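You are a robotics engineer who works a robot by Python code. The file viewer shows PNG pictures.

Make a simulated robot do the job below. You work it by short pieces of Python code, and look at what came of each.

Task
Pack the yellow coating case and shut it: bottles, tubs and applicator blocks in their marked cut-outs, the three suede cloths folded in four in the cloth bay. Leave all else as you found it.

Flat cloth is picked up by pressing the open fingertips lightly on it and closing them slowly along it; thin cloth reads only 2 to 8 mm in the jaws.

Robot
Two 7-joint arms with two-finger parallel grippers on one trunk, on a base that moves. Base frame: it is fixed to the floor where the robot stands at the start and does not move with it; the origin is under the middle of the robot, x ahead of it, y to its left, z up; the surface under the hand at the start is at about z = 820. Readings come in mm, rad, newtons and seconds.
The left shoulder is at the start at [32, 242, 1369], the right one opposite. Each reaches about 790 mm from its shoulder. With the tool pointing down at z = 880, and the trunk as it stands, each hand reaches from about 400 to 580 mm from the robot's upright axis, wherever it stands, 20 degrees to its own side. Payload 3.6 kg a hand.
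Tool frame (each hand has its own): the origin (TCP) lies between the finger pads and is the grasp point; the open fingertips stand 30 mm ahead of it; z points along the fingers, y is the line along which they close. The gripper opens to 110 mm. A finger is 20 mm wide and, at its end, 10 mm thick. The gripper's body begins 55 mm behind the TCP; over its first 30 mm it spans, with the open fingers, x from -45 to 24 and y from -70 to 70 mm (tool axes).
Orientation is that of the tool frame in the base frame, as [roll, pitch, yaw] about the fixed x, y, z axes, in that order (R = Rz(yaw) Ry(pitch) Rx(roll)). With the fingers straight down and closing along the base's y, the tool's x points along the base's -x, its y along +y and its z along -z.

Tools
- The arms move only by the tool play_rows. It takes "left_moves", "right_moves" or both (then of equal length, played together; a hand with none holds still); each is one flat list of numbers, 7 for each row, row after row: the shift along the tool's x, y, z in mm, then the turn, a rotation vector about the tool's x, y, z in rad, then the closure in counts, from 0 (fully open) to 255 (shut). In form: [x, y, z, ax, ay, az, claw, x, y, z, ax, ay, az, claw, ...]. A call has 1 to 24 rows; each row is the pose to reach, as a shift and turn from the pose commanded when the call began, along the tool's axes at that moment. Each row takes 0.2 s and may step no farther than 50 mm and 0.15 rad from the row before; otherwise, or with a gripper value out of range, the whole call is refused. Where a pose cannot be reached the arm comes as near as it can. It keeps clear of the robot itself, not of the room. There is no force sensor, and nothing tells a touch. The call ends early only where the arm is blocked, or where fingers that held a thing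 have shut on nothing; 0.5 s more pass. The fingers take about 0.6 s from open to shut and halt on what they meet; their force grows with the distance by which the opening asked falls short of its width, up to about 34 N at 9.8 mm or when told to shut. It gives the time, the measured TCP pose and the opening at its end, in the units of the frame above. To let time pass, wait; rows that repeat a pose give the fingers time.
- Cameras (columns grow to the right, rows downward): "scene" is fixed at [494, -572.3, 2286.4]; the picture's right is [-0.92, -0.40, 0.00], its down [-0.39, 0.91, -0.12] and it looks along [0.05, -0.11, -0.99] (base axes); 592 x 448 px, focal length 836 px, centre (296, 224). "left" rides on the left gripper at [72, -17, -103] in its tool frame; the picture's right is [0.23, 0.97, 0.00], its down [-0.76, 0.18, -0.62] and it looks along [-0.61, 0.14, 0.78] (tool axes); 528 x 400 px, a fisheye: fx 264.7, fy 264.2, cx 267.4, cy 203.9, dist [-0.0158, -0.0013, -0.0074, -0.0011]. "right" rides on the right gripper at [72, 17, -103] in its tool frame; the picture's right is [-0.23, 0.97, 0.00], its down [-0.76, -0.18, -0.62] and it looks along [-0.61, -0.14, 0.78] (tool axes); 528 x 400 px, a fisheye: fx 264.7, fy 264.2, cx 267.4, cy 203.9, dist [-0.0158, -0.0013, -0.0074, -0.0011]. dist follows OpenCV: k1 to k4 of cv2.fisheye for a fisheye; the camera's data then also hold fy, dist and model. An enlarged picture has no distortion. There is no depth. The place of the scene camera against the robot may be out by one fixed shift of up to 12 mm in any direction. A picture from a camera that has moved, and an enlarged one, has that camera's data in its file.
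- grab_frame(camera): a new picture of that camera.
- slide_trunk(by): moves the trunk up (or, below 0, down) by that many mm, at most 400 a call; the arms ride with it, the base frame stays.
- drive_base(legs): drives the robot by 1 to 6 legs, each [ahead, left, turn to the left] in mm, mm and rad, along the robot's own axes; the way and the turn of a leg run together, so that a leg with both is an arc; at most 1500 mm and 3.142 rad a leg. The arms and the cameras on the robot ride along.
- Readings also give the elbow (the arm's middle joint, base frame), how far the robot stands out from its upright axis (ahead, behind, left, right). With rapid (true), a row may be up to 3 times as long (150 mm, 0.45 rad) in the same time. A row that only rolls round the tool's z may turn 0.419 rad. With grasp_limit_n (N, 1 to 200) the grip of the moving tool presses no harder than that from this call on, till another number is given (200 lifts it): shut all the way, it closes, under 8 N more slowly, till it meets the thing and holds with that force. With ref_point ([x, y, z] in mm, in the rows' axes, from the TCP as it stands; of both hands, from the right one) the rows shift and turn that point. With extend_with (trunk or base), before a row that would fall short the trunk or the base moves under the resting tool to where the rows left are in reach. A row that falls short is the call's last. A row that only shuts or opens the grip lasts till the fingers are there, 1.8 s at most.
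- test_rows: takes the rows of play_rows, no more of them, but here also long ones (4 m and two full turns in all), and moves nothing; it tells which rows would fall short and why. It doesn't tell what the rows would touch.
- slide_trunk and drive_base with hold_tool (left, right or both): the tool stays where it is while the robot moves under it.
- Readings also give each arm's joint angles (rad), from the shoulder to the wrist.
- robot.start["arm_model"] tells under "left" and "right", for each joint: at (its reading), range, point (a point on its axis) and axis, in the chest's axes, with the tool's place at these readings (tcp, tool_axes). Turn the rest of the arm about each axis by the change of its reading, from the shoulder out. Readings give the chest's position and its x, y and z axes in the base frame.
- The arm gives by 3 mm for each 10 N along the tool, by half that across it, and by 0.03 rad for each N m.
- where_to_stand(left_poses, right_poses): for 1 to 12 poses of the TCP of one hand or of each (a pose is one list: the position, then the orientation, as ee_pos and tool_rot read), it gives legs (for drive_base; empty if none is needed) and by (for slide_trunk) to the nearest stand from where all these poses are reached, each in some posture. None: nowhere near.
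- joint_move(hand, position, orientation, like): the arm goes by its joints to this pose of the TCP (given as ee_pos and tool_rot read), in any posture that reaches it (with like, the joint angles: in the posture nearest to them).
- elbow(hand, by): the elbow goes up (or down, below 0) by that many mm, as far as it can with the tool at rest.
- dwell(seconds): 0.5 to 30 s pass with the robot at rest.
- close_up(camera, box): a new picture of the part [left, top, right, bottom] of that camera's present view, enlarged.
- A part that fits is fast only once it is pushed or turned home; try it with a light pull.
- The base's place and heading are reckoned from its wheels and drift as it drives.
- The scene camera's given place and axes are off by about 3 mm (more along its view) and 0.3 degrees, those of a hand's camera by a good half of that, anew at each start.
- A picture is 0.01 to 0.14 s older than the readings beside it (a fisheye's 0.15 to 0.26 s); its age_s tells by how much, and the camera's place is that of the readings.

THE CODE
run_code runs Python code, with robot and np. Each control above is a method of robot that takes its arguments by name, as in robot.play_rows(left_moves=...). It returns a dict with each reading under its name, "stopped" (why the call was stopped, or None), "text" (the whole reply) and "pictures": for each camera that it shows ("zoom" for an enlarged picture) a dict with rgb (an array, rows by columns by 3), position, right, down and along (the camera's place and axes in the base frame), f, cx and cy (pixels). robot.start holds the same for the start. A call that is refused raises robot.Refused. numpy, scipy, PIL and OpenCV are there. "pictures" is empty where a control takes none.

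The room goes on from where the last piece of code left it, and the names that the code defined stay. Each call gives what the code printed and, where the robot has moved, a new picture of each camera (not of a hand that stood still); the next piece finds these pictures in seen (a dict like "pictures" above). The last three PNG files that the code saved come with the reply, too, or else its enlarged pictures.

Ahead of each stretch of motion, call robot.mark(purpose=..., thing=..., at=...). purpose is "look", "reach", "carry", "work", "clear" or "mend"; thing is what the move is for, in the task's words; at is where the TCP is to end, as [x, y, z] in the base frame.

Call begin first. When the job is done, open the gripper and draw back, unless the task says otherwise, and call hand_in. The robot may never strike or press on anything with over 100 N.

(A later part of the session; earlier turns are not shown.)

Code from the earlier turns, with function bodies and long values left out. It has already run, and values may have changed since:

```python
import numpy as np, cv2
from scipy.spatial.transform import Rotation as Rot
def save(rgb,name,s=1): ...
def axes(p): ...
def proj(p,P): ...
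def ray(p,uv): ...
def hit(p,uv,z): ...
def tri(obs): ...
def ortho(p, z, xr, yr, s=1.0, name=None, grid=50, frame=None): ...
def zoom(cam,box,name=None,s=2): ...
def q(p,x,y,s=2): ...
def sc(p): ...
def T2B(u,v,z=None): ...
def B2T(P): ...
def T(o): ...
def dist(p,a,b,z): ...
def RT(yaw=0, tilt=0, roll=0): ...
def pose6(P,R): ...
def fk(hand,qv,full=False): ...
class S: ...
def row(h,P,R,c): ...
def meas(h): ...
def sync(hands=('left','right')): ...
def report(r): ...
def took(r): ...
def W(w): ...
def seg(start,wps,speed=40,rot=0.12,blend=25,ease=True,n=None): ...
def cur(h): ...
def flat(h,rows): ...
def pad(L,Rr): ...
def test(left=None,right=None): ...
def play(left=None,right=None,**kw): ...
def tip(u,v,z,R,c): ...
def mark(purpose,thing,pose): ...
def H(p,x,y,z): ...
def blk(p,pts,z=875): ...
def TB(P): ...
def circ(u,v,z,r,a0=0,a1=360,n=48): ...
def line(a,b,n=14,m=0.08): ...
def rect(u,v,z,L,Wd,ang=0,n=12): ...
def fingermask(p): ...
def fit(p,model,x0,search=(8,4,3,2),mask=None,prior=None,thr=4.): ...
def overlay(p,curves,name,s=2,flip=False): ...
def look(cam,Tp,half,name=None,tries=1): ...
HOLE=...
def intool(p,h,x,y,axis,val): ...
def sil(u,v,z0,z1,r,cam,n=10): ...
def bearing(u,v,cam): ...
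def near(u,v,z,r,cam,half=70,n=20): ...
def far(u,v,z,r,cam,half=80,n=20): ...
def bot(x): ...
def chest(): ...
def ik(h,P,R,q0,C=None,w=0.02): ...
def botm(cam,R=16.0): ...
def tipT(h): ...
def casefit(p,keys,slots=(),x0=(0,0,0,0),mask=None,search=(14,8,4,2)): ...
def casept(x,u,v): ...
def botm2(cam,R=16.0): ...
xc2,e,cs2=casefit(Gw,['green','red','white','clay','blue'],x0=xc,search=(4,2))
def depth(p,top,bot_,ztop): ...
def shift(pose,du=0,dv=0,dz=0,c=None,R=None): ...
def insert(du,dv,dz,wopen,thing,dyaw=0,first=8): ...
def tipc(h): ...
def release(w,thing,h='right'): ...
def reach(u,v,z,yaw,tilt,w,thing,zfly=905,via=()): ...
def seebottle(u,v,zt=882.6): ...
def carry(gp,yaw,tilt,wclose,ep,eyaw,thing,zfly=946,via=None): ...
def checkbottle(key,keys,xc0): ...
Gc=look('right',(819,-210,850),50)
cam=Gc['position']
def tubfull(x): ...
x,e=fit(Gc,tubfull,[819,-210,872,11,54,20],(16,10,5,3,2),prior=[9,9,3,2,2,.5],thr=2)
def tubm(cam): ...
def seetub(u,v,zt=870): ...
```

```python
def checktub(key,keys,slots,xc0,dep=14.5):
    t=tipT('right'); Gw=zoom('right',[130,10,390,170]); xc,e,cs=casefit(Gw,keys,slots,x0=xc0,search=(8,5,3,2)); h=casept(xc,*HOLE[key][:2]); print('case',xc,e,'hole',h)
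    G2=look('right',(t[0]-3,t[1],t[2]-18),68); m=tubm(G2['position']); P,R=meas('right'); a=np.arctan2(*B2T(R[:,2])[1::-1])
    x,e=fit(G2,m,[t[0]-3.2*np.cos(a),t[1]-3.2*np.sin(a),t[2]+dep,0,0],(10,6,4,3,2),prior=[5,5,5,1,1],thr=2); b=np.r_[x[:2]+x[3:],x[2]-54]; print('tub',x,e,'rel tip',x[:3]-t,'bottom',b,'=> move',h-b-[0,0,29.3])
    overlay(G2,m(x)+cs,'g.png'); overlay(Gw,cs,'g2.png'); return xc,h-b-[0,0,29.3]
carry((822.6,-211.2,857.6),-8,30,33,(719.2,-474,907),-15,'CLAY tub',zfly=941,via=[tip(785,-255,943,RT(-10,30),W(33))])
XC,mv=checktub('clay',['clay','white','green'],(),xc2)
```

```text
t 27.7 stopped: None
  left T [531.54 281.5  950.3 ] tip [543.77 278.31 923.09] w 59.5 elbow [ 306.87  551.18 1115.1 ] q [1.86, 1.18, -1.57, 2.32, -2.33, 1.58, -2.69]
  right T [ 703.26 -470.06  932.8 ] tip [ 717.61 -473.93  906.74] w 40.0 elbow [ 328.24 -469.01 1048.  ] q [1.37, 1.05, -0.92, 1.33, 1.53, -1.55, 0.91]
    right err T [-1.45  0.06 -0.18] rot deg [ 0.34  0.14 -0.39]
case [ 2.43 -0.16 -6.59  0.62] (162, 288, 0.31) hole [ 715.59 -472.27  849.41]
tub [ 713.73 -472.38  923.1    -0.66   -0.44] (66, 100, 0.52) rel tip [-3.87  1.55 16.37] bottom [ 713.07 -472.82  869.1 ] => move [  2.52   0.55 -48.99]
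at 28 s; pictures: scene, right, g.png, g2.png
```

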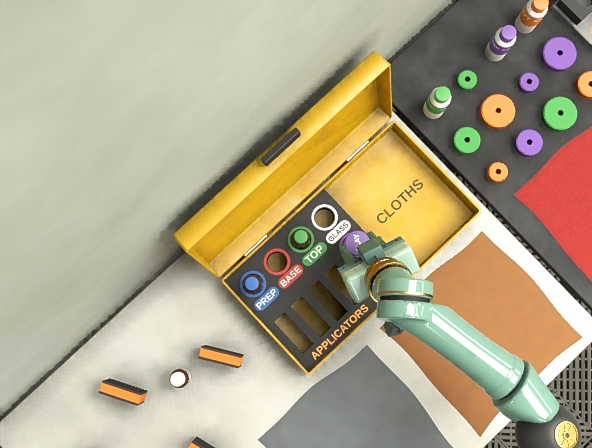

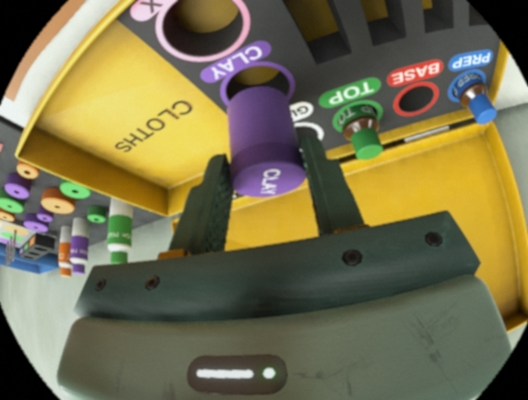

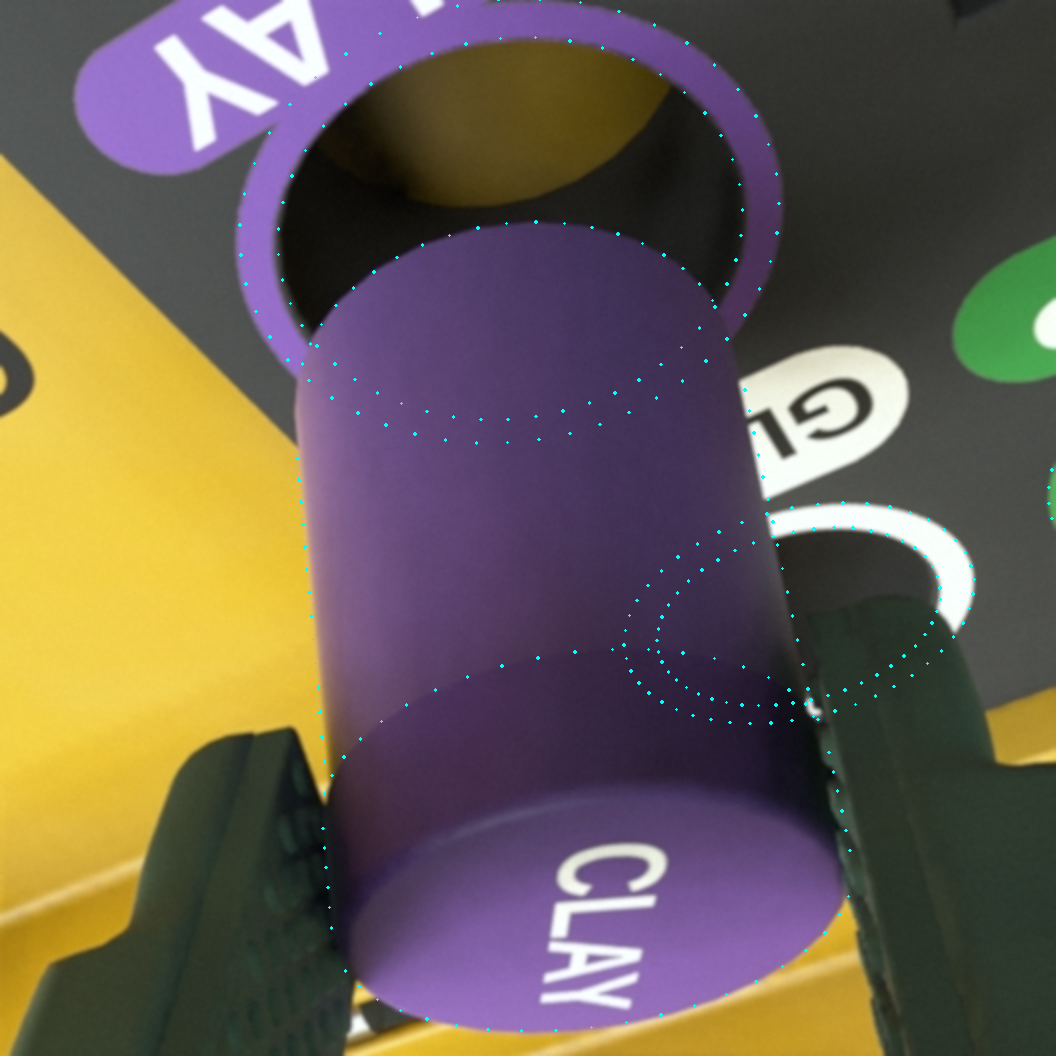

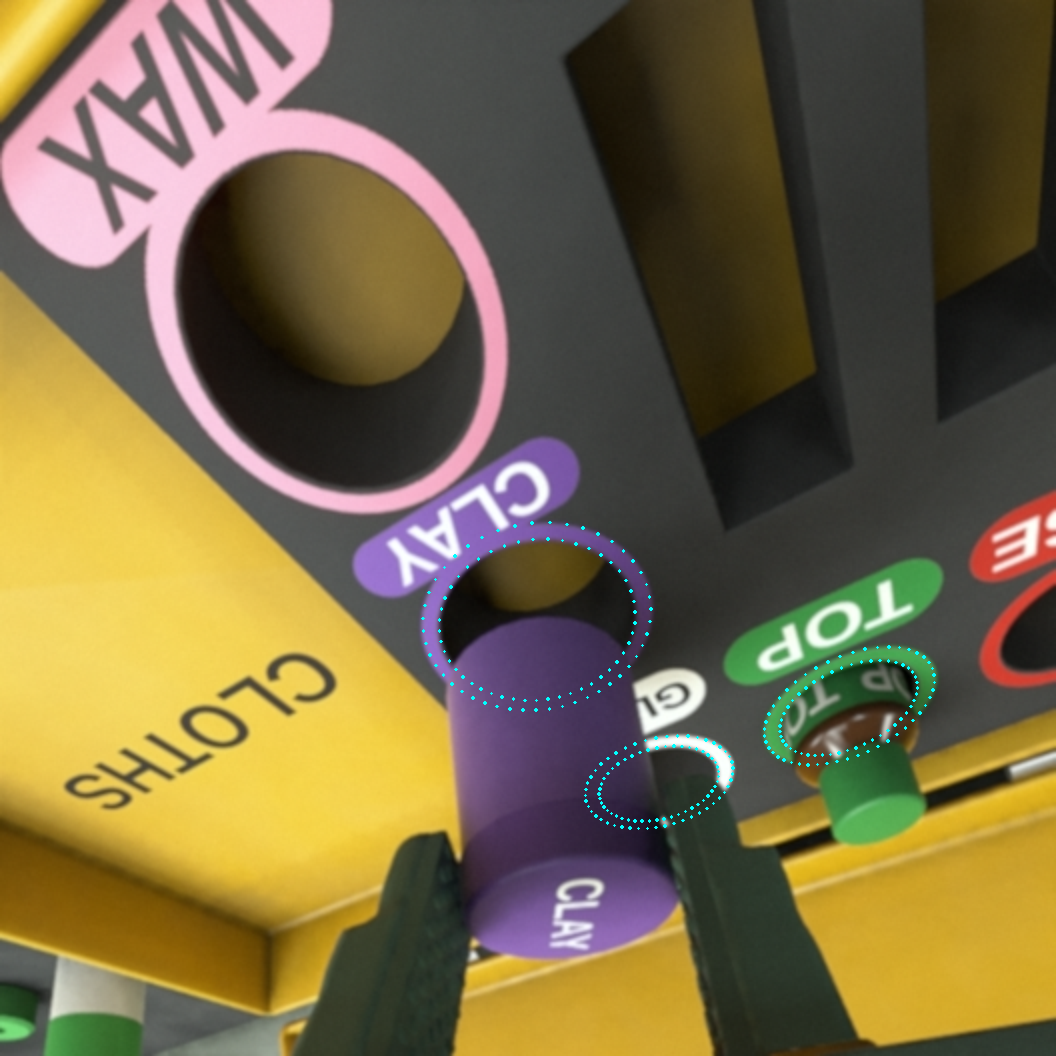

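```python
Gw=zoom('right',[130,10,390,170]); xc,e,cs=casefit(Gw,['clay','wax','green'],(3,),x0=XC,search=(8,5,3,2)); h=casept(xc,*HOLE['clay'][:2]); print(xc,e,h)
Gw2=zoom('right',[150,0,350,150]); xc,e,cs=casefit(Gw2,['clay','wax'],(3,),x0=xc,search=(5,3,2)); h=casept(xc,*HOLE['clay'][:2]); print(xc,e,h)
t=tipT('right'); G2=look('right',(t[0]-3,t[1],t[2]-14),60); cam=G2['position']
def tubfull2(x):
    u,v,zt,hl,hb=x[:5]
    cs=[far(u,v,zt-.5,20.3,cam,70),near(u,v,zt-hl,20.6,cam,70),near(u,v,zt-hb+.5,19.8,cam,80,30)]+sil(u,v,zt-hb+2,zt-hl-8,20,cam,24)
    for c in cs:
        dz=(x[2]-c[:,2]); du=c[:,0]-x[0]; dv=c[:,1]-x[1]
        c[:,0]+=x[5]*dz/54; c[:,1]+=x[6]*dz/54; c[:,2]+=(x[5]*du+x[6]*dv)/54
    return cs
x,e=fit(G2,tubfull2,[713.7,-472.4,923,11.6,54,-.5,-.5],(4,3,2),prior=[9,9,9,2,2,1,1],thr=1.5); print(x,e,x[:3]-t,'bottom',x[:2]+x[5:],x[2]-x[4]); overlay(G2,tubfull2(x),'g.png')
```

```text
[ 1.22  0.38 -4.64  0.59] (193, 324, 0.52) [ 714.35 -471.71  851.36]
[ 1.11  0.41 -4.19  0.54] (160, 228, 0.49) [ 714.18 -471.66  851.81]
[ 715.39 -472.97  922.55   12.37   55.     -0.94   -0.55] (106, 118, 0.24) [-2.22  0.96 15.82] bottom [ 714.45 -473.51] 867.5549532719873
at 28 s; pictures: g.png
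```

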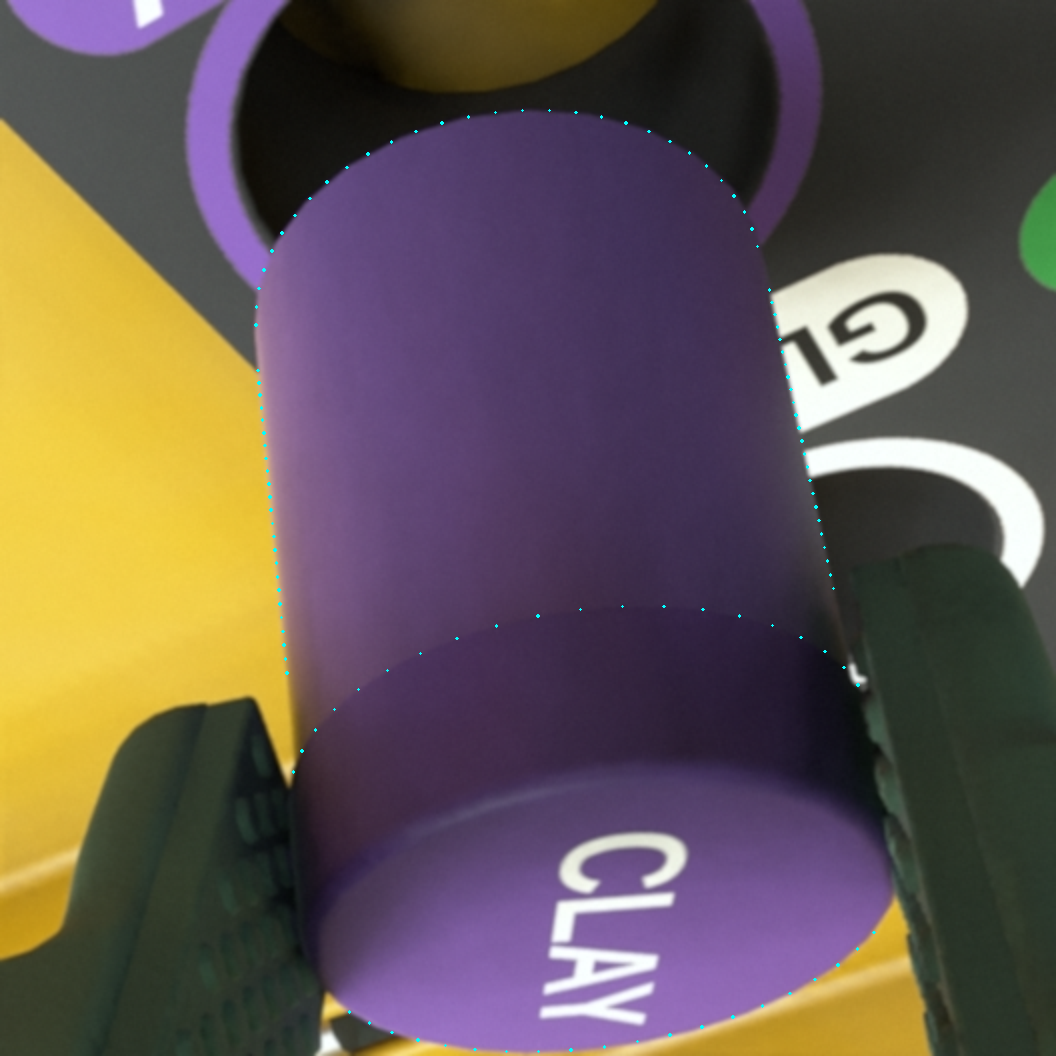

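```python
def tubm(cam):
    def m(x):
        u,v,zt=x[:3]; hl,hb=12.4,55
        cs=[far(u,v,zt-.5,20.3,cam,70),near(u,v,zt-hl,20.6,cam,70),near(u,v,zt-hb+.5,19.8,cam,80,30)]+sil(u,v,zt-hb+2,zt-hl-8,20,cam,24)
        if len(x)>3:
            for c in cs:
                dz=(x[2]-c[:,2]); du=c[:,0]-x[0]; dv=c[:,1]-x[1]
                c[:,0]+=x[3]*dz/54; c[:,1]+=x[4]*dz/54; c[:,2]+=(x[3]*du+x[4]*dv)/54
        return cs
    return m
XC=xc
insert(0.2,1.7,-44.8,50,'CLAY tub')
G=look('right',(714,-472,860),75,'g2.png')
```

```text
t 29.7 stopped: None
  left T [531.67 281.45 950.2 ] tip [543.91 278.26 922.99] w 59.5 elbow [ 306.87  551.18 1115.1 ] q [1.86, 1.18, -1.57, 2.32, -2.33, 1.58, -2.69]
  right T [ 704.07 -468.4   887.4 ] tip [ 718.37 -472.24  861.31] w 40.0 elbow [ 324.81 -466.14 1031.8 ] q [1.28, 1.03, -0.93, 1.31, 1.46, -1.43, 0.88]
    right err T [ 0.61 -0.04 -0.6 ] rot deg [0.07 0.09 0.06]
at 30 s; pictures: scene, right, g2.png
```

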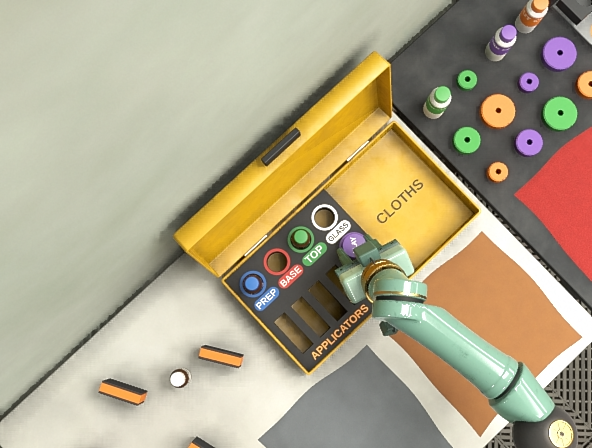

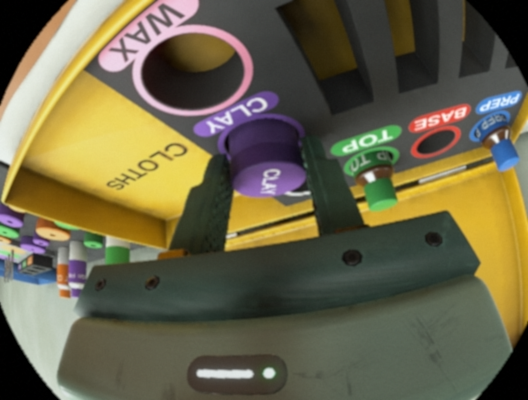

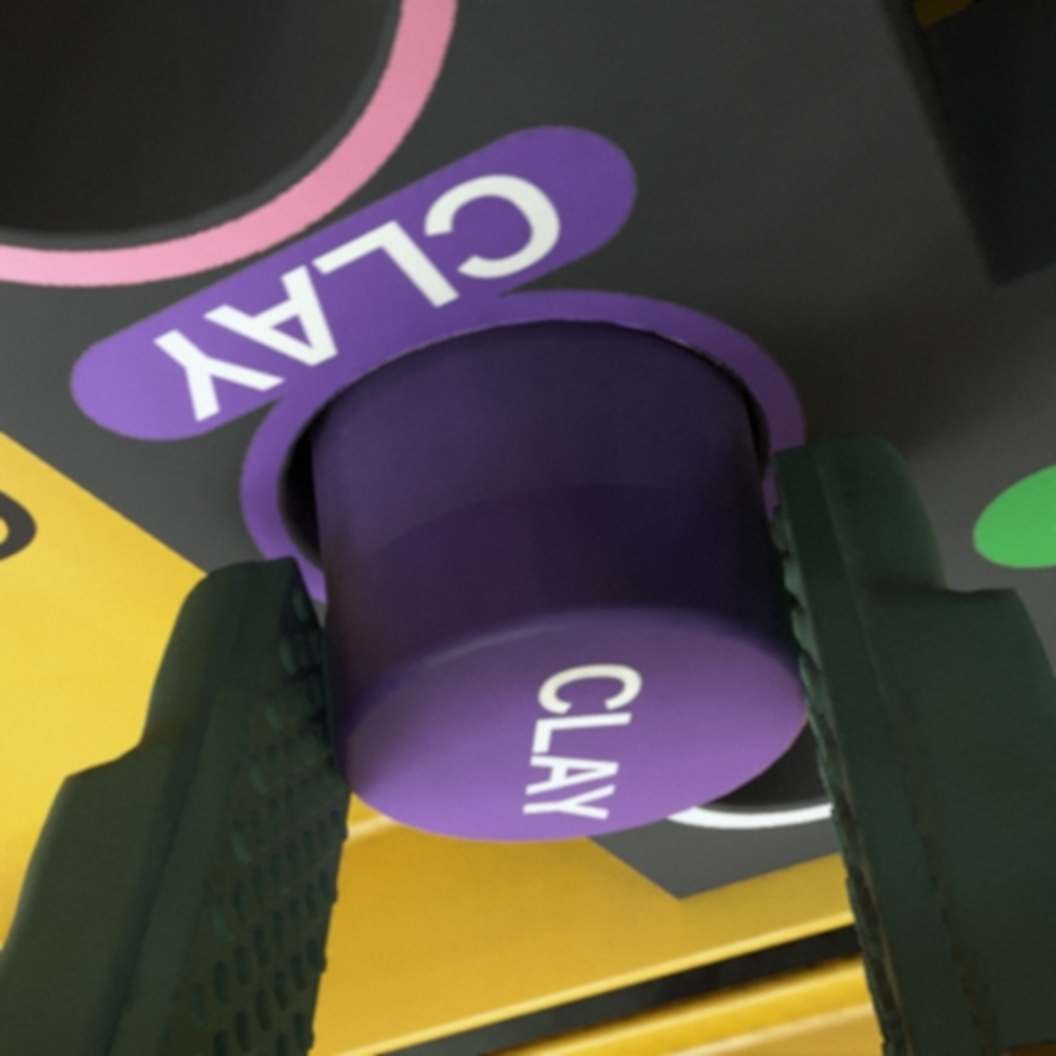

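```python
release(52,'CLAY tub')
reach(756.8,-102.8,869.8,10,30,44,'GLASS bottle',zfly=910)
xb=seebottle(753.8,-103.3)
```

```text
t 30.3 stopped: None
  left T [531.63 281.54 950.1 ] tip [543.87 278.35 922.89] w 59.5 elbow [ 306.87  551.18 1115.1 ] q [1.86, 1.18, -1.57, 2.32, -2.33, 1.58, -2.69]
  right T [ 704.53 -468.2   887.8 ] tip [ 718.96 -472.14  861.8 ] w 52.0 elbow [ 324.81 -466.14 1031.8 ] q [1.28, 1.03, -0.93, 1.31, 1.45, -1.43, 0.89]
    right err T [ 1.06  0.16 -0.2 ] rot deg [-0.22 -0.12  0.  ]
t 33.5 stopped: None
  left T [531.81 281.62 950.1 ] tip [544.05 278.43 922.89] w 59.5 elbow [ 306.71  550.78 1113.9 ] q [1.86, 1.18, -1.57, 2.32, -2.33, 1.58, -2.69]
  right T [ 740.51 -104.81  895.7 ] tip [ 755.24 -102.2   869.7 ] w 46.0 elbow [ 439.36 -318.3  1011.  ] q [1.43, 0.43, -1.12, 1.41, 1.35, -1.64, 1.17]
    right err T [-1.52  0.59 -0.08] rot deg [ 0.1   0.07 -0.07]
bottle [ 755.36 -104.08  879.75] (101, 120, 0.28) tip [ 755.24 -102.2   869.7 ]
at 33 s; pictures: scene, right, g.png
```

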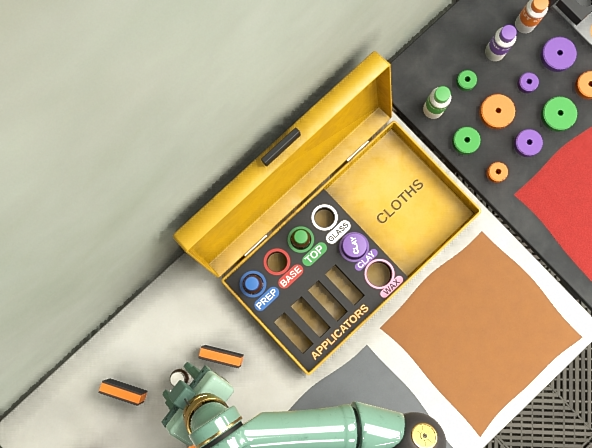

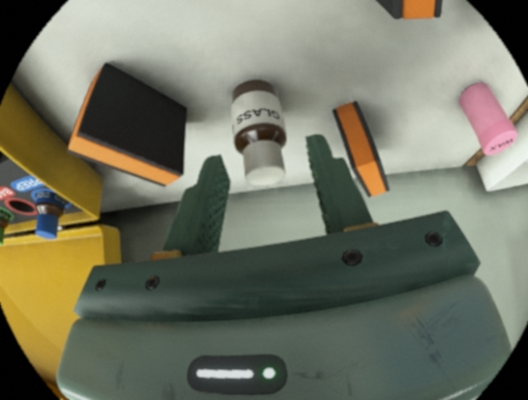

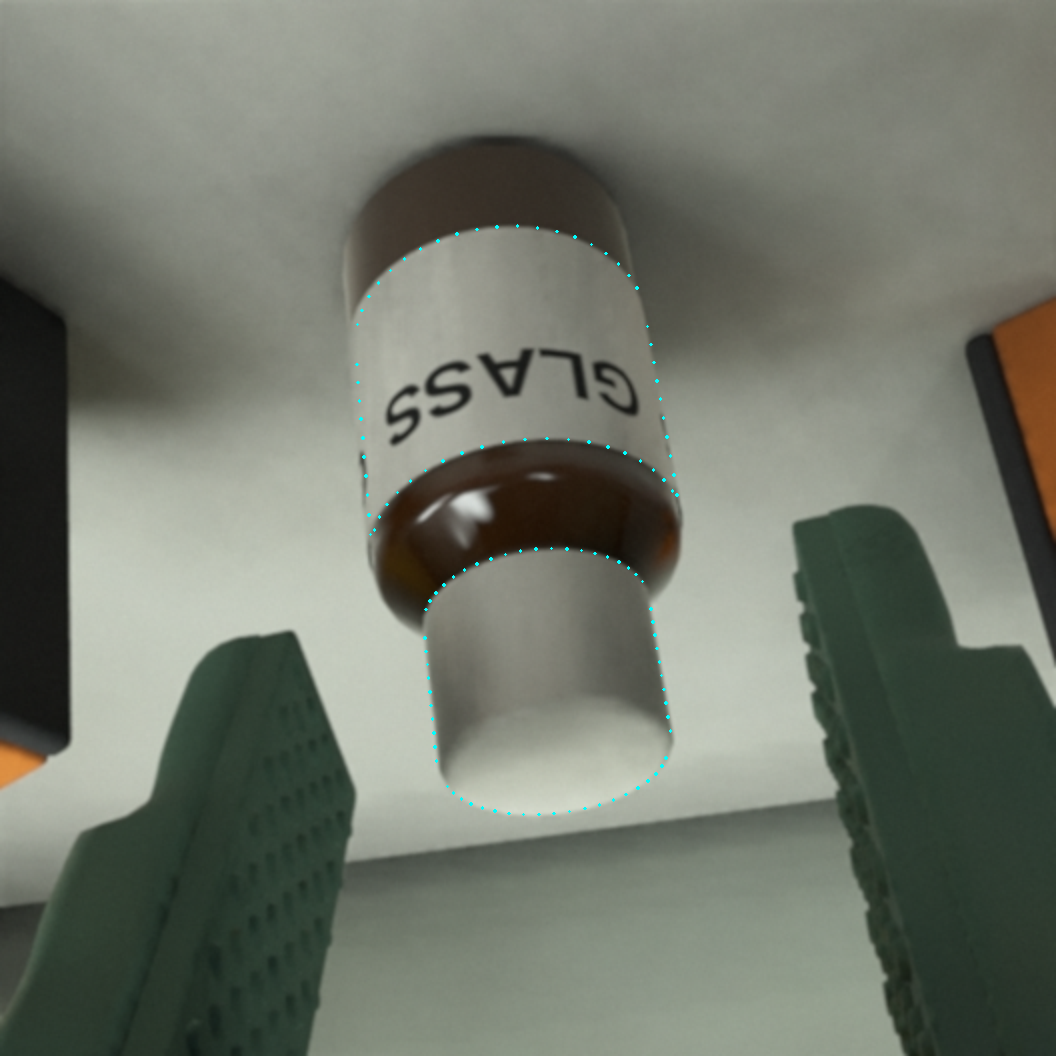

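```python
def blkm(cam,dims=None):
    def m(x):
        u,v,zt,ang=x[:4]
        L,Hh,Tc,Tb=dims if dims is not None else x[4:8]
        a=np.radians(ang); e1=np.array([np.cos(a),np.sin(a),0]); e2=np.array([-np.sin(a),np.cos(a),0]); e3=np.array([0,0,1.])
        if dims is not None and len(x)>4:
            M=Rot.from_rotvec(np.radians(x[4])*e2+np.radians(x[5])*e1).as_matrix(); e1,e2,e3=M@e1,M@e2,M@e3
        c=np.array([u,v,zt]); K=lambda i,j,k: c+e1*i+e2*j+e3*k
        d=B2T(cam)-c; s1=np.sign(d@e1); j=d@e2; cs=[]
        for s in(1,-1):
            cs.append(line(K(-L/2,s*Tc/2,0),K(L/2,s*Tc/2,0),16))
            if abs(d@e1)>L/2+10: cs.append(line(K(s1*L/2,s*Tc/2,0),K(s1*L/2,s*Tc/2,-Hh),14))
            if s*j<Tb/2:
                cs.append(line(K(-L/2,s*(Tb/2-.4),0),K(L/2,s*(Tb/2-.4),0),12))
                if abs(d@e1)>L/2+10: cs.append(line(K(s1*L/2,s*(Tb/2-.4),0),K(s1*L/2,s*(Tb/2-.4),-Hh),12))
            else:
                cs.append(line(K(-L/2,s*(Tb/2-.4),-Hh),K(L/2,s*(Tb/2-.4),-Hh),10)); cs.append(line(K(-s1*L/2,s*(Tb/2-.4),0),K(-s1*L/2,s*(Tb/2-.4),-Hh),10))
        cs.append(line(K(-s1*L/2,-Tc/2,0),K(-s1*L/2,Tc/2,0),10,.15))
        if abs(d@e1)>L/2+10:
            cs.append(line(K(s1*L/2,-Tc/2,-Hh),K(s1*L/2,Tc/2,-Hh),10,.15)); cs.append(line(K(s1*(L/2-.3),-Tc/2,-.3),K(s1*(L/2-.3),Tc/2,-.3),10,.15))
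        return cs
    return m
GA=look('right',(733,-178,848),75); m=blkm(GA['position'])
x,e=fit(GA,m,[734,-179,871,33.5,68.5,54,14,22],(14,8,4,3,2),prior=[9,9,9,3,.02,2,.5,.5]); print('A',x,e); overlay(GA,m(x),'ga.png')
XA=x.copy()
carry((757.7,-103.2,868),10,30,15,(790.5,-471.5,920),-18,'GLASS bottle',zfly=950)
XC,mv=checkbottle('white',['white','clay','green'],xc2)
```

```text
Traceback (most recent call last):
  File "code37", line 24, in <module>
    x,e=fit(GA,m,[734,-179,871,33.5,68.5,54,14,22],(14,8,4,3,2),prior=[9,9,9,3,.02,2,.5,.5]); print('A',x,e); overlay(GA,m(x),'ga.png')
        ~~~^^^^^^^^^^^^^^^^^^^^^^^^^^^^^^^^^^^^^^^^^^^^^^^^^^^^^^^^^^^^^^^^^^^^^^^^^^^^^^^^^
ValueError: operands could not be broadcast together with shapes (74,2) (134,2)
at 33 s; pictures: 165_zoom.png
```

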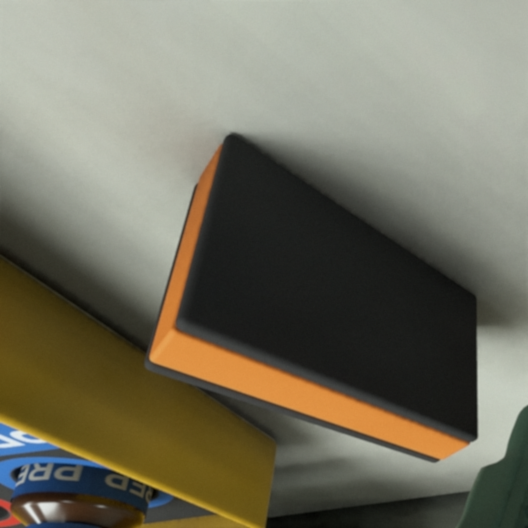

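```python
def blkm(cam,x0,dims=None):
    a0=np.radians(x0[3]); d=B2T(cam)-np.array(x0[:3]); d1=d[0]*np.cos(a0)+d[1]*np.sin(a0); j=-d[0]*np.sin(a0)+d[1]*np.cos(a0); s1=np.sign(d1); endv=abs(d1)>40
    def m(x):
        u,v,zt,ang=x[:4]
        L,Hh,Tc,Tb=dims if dims is not None else x[4:8]
        a=np.radians(ang); e1=np.array([np.cos(a),np.sin(a),0]); e2=np.array([-np.sin(a),np.cos(a),0]); e3=np.array([0,0,1.])
        if dims is not None and len(x)>4:
            M=Rot.from_rotvec(np.radians(x[4])*e2+np.radians(x[5])*e1).as_matrix(); e1,e2,e3=M@e1,M@e2,M@e3
        c=np.array([u,v,zt]); K=lambda i,j,k: c+e1*i+e2*j+e3*k; cs=[]
        for s in(1,-1):
            cs.append(line(K(-L/2,s*Tc/2,0),K(L/2,s*Tc/2,0),16))
            if endv: cs.append(line(K(s1*L/2,s*Tc/2,0),K(s1*L/2,s*Tc/2,-Hh),14))
            if s*j<11:
                cs.append(line(K(-L/2,s*(Tb/2-.4),0),K(L/2,s*(Tb/2-.4),0),12))
                if endv: cs.append(line(K(s1*L/2,s*(Tb/2-.4),0),K(s1*L/2,s*(Tb/2-.4),-Hh),12))
            else:
                cs.append(line(K(-L/2,s*(Tb/2-.4),-Hh),K(L/2,s*(Tb/2-.4),-Hh),10)); cs.append(line(K(-s1*L/2,s*(Tb/2-.4),0),K(-s1*L/2,s*(Tb/2-.4),-Hh),10))
        cs.append(line(K(-s1*L/2,-Tc/2,0),K(-s1*L/2,Tc/2,0),10,.15))
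        if endv:
            cs.append(line(K(s1*L/2,-Tc/2,-Hh),K(s1*L/2,Tc/2,-Hh),10,.15)); cs.append(line(K(s1*(L/2-.3),-Tc/2,-.3),K(s1*(L/2-.3),Tc/2,-.3),10,.15))
        return cs
    return m
x0=[734,-179,871,33.5,68.5,54,14,22]; m=blkm(GA['position'],x0)
x,e=fit(GA,m,x0,(12,8,4,3,2),prior=[9,9,9,3,.02,2,.5,.5]); print('A',x,e); overlay(GA,m(x),'ga.png')
XA=x.copy()
carry((757.7,-103.2,868),10,30,15,(790.5,-471.5,920),-18,'GLASS bottle',zfly=950)
XC,mv=checkbottle('white',['white','clay','green'],xc2)
```

```text
A [ 733.2  -179.4   871.77   34.06   68.5    54.88   13.83   20.95] (94, 134, 0.43)
t 37.2 stopped: None
  left T [531.76 281.49 950.1 ] tip [544.   278.3  922.89] w 59.5 elbow [ 306.71  550.78 1113.9 ] q [1.86, 1.18, -1.57, 2.32, -2.33, 1.58, -2.69]
  right T [ 777.6  -467.73  946.3 ] tip [ 791.93 -472.29  920.34] w 21.8 elbow [ 403.36 -403.53 1061.1 ] q [1.54, 0.74, -0.9, 0.83, 1.39, -1.53, 0.73]
    right err T [ 1.37 -0.86  0.32] rot deg [-0.08 -0.04  0.37]
case [ 2.93 -1.02 -3.07 -0.08] (56, 288, 1.75) hole [ 787.18 -471.04  852.93]
bottle [ 789.16 -471.19  934.95   -0.21   -0.46] (88, 140, 0.48) bottom [ 788.95 -471.65  869.95] => move [ -1.78   0.61 -46.32]
at 37 s; pictures: scene, right, ga.png, g.png, g2.png
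```

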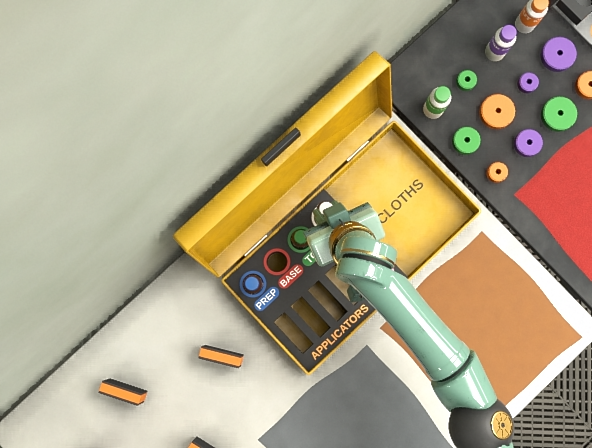

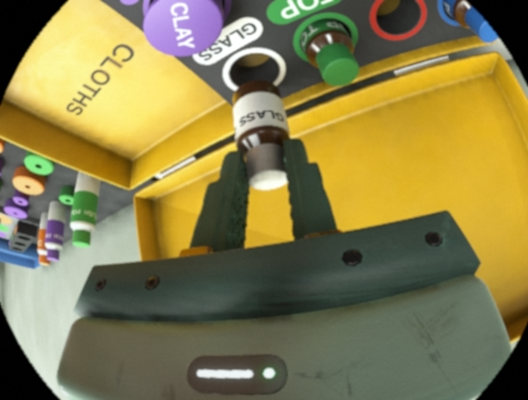

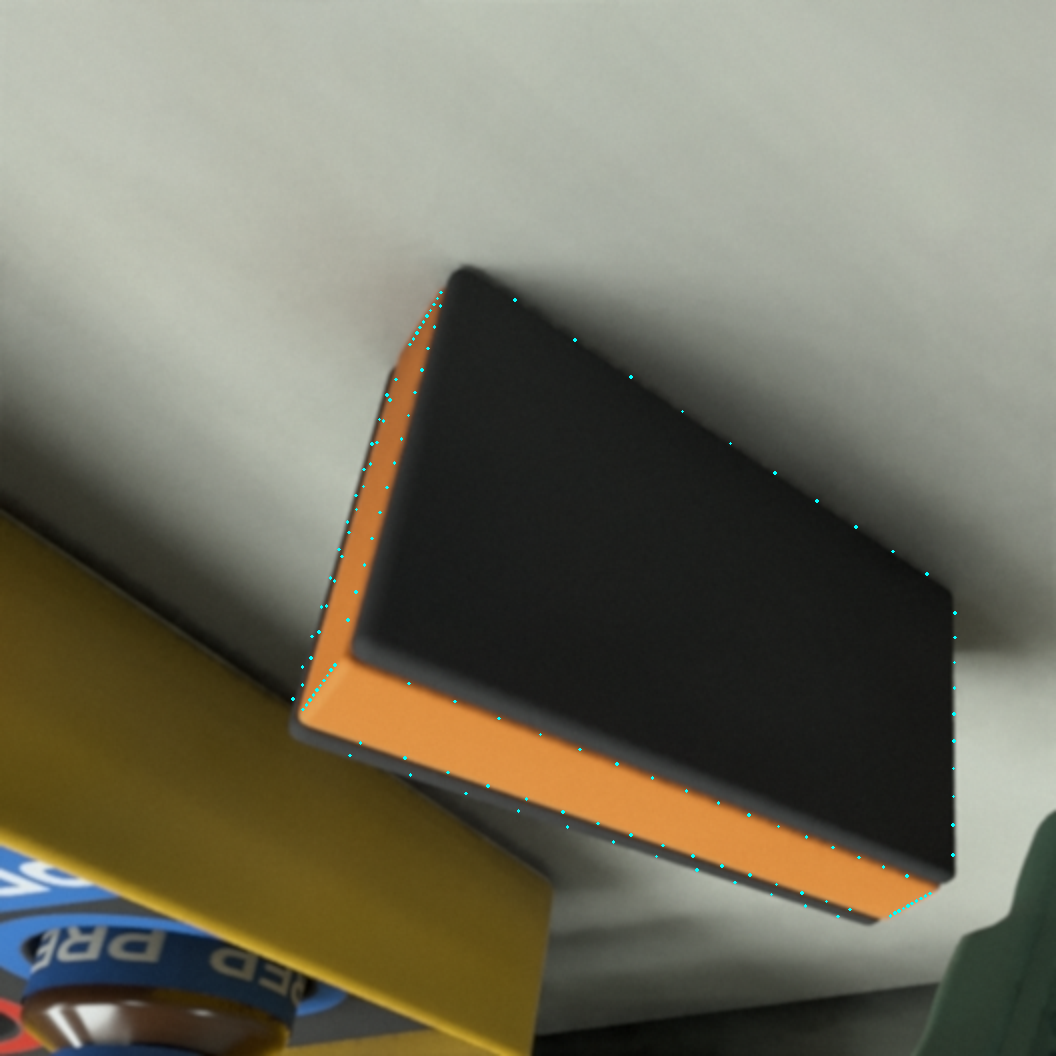

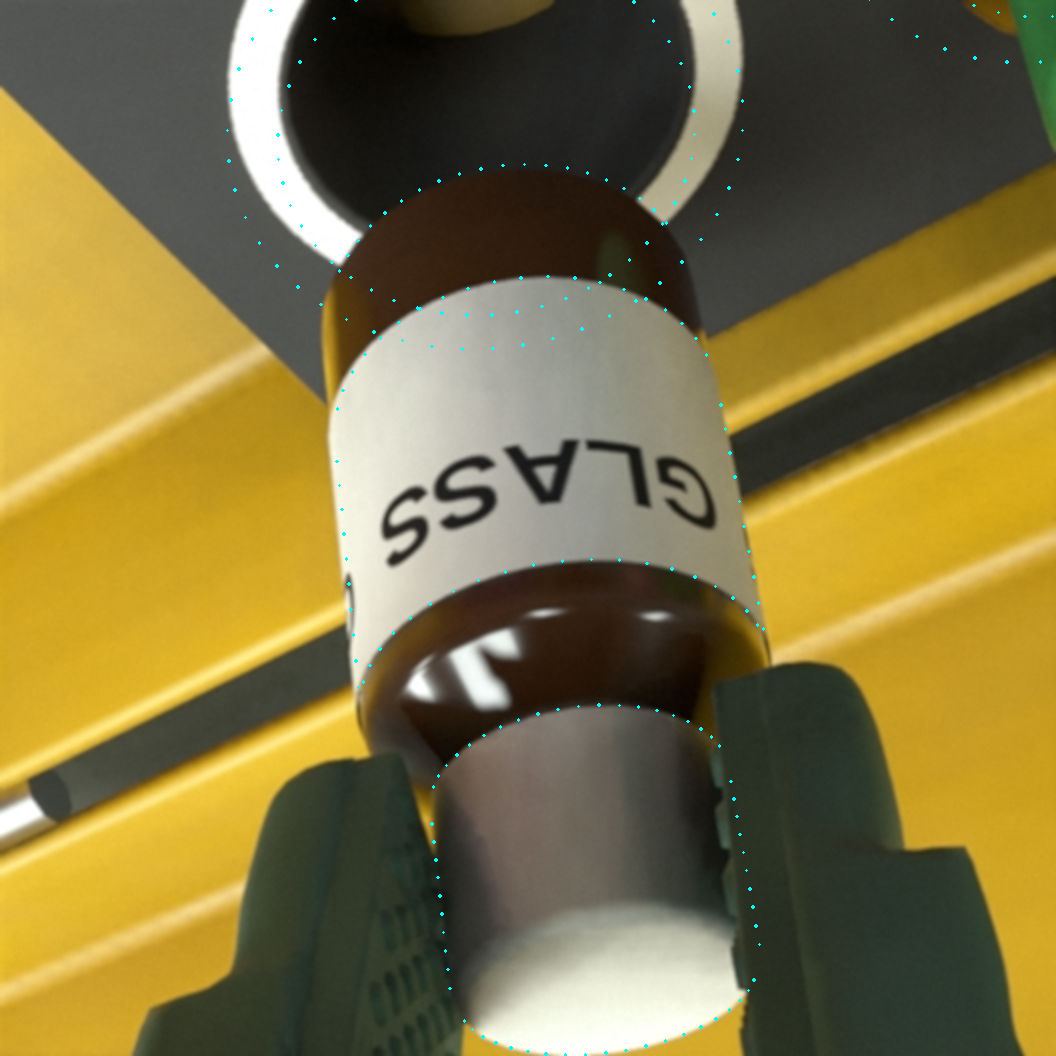

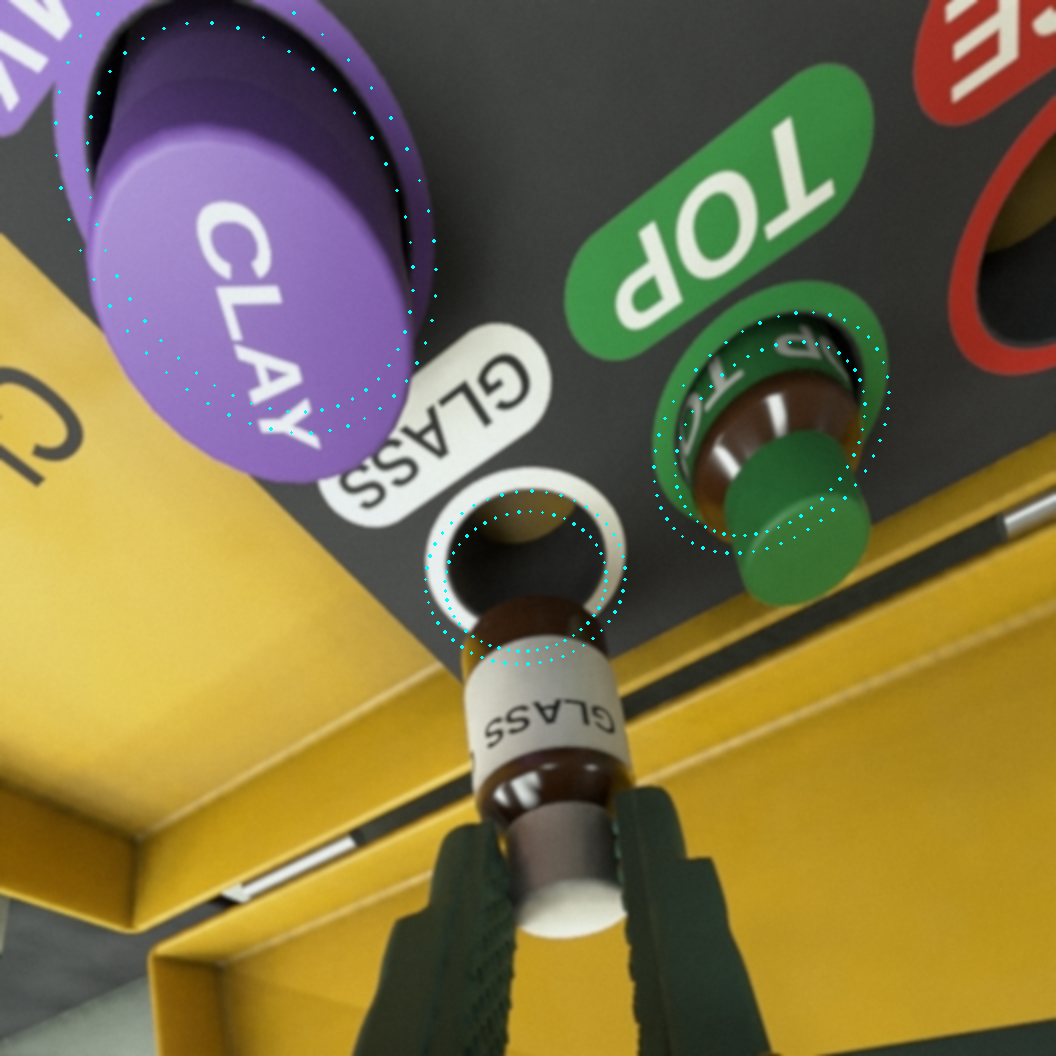

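```python
_casefit=casefit
def casefit(p,keys,slots=(),x0=(0,0,0,0),search=(6,4,2),mask=None):
    best=None
    for du in (0,-3.5,3.5):
        for dv in (0,-3,3):
            r=_casefit(p,keys,slots,np.array(x0)+[du,dv,0,0],mask,search)
            if best is None or r[1][0]>best[1][0]: best=r
    return best
Gw=zoom('right',[170,0,430,150]); xc,e,cs=casefit(Gw,['white','clay','green','red'],x0=xc2); h=casept(xc,*HOLE['white'][:2]); print(xc,e,h); overlay(Gw,cs,'g2.png')
XC,mv=checkbottle('white',['white','clay','green','red'],xc)
```

```text
[ 1.28 -0.37 -8.48  0.61] (261, 384, 0.45) [ 786.36 -469.85  847.52]
case [ 1.04 -0.31 -8.02  0.59] (220, 384, 0.48) hole [ 786.1  -469.8   847.98]
bottle [ 789.14 -471.2   934.97   -0.21   -0.46] (85, 140, 0.46) bottom [ 788.92 -471.66  869.97] => move [ -2.82   1.85 -51.28]
at 37 s; pictures: g.png, g2.png
```

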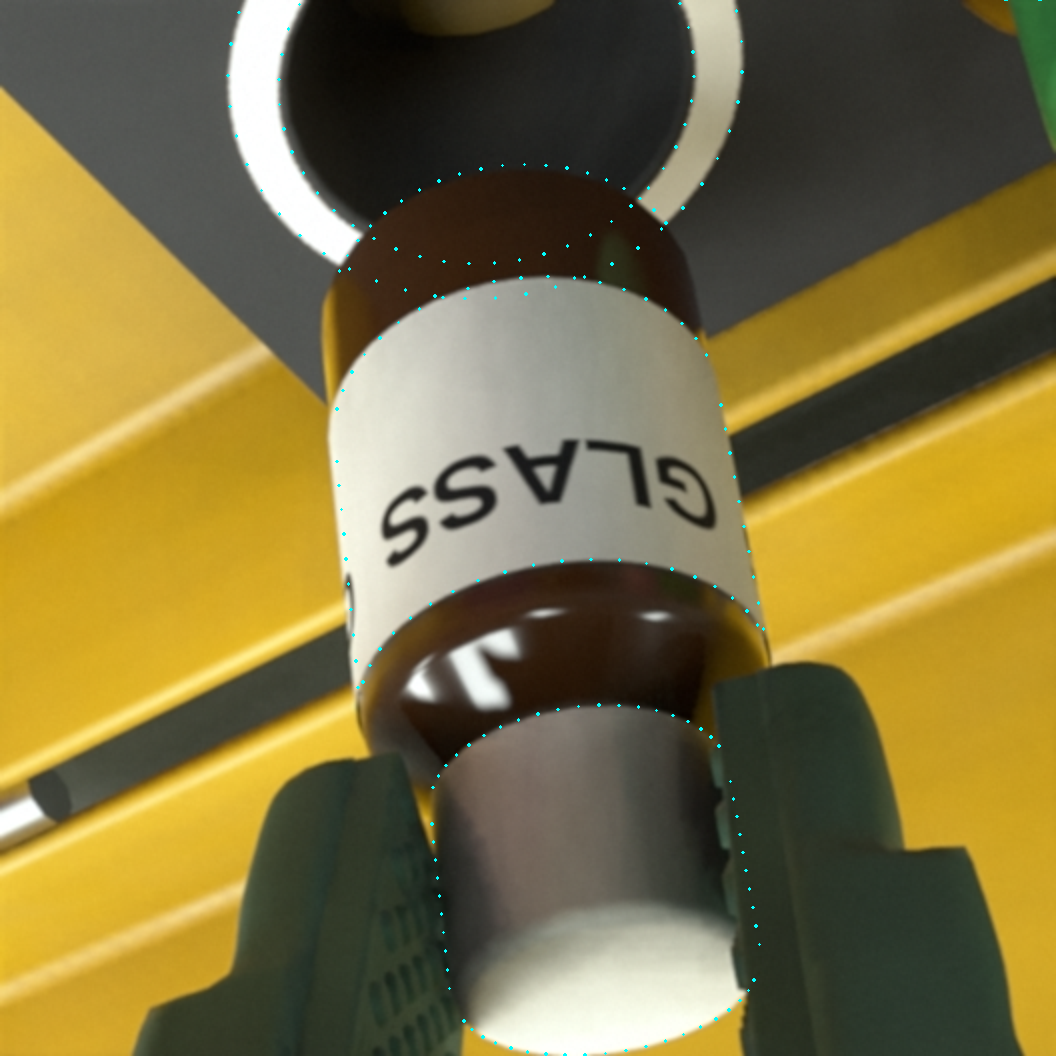

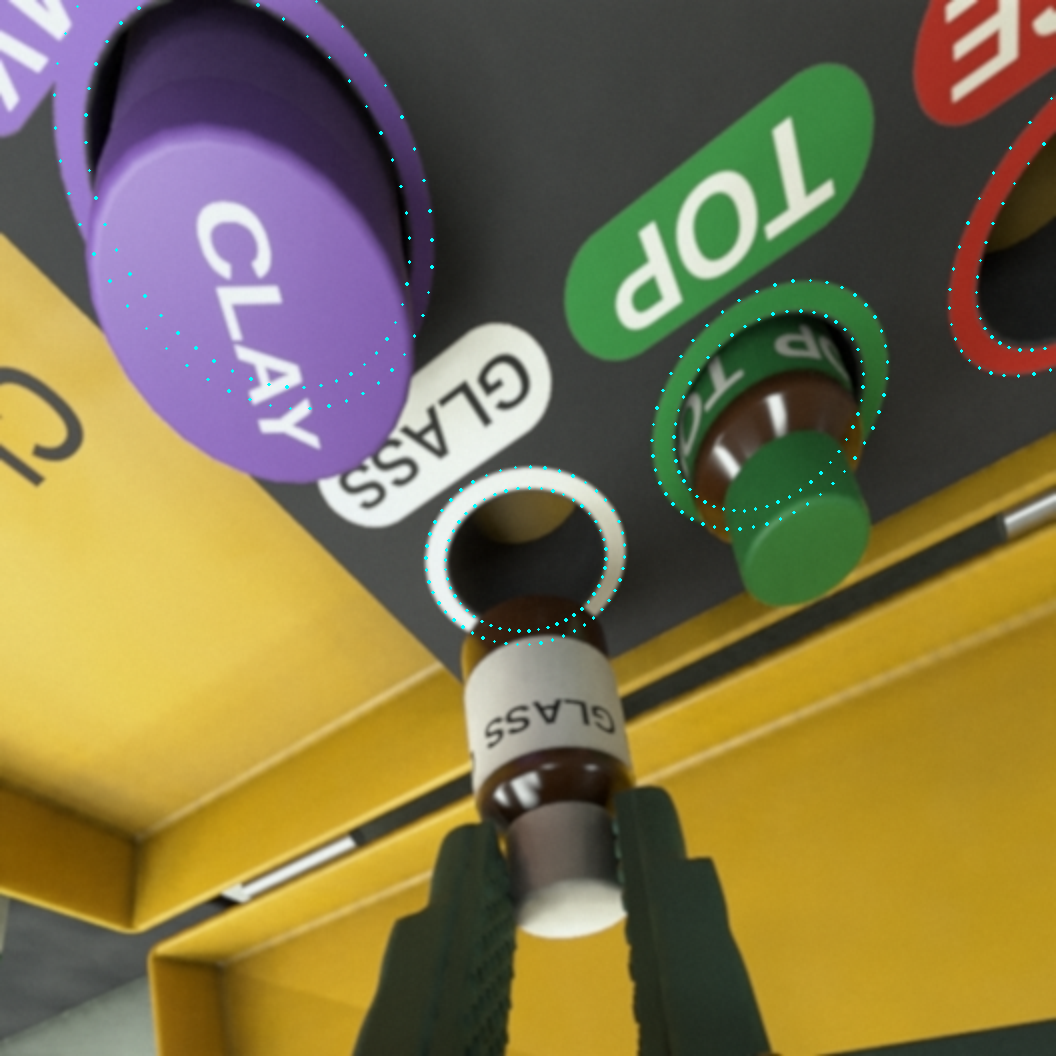

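```python
print(Gw['age_s'],tipT('right'),Gw['position'])
took(robot.dwell(seconds=0.5))
XC,mv=checkbottle('white',['white','clay','green','red'],xc)
print(G2['position'])
```

```text
0.198 [ 791.93 -472.29  920.34] [ 451.5 -650.9  999.3]
t 37.7 stopped: None
  left T [531.67 281.45 950.1 ] tip [543.91 278.26 922.89] w 59.5 elbow [ 306.71  550.78 1113.9 ] q [1.86, 1.18, -1.57, 2.32, -2.33, 1.58, -2.69]
  right T [ 777.4  -467.27  946.3 ] tip [ 791.69 -471.86  920.33] w 21.8 elbow [ 403.36 -403.53 1061.1 ] q [1.54, 0.74, -0.9, 0.83, 1.39, -1.53, 0.73]
case [ 0.45  0.92 -4.02  0.62] (214, 384, 0.46) hole [ 785.55 -468.56  851.98]
bottle [ 788.95 -470.67  934.84   -0.31   -0.46] (90, 140, 0.4) bottom [ 788.64 -471.13  869.84] => move [ -3.09   2.57 -47.15]
[ 379.1 -626.7  986.9]
at 38 s; pictures: scene, g.png, g2.png
```

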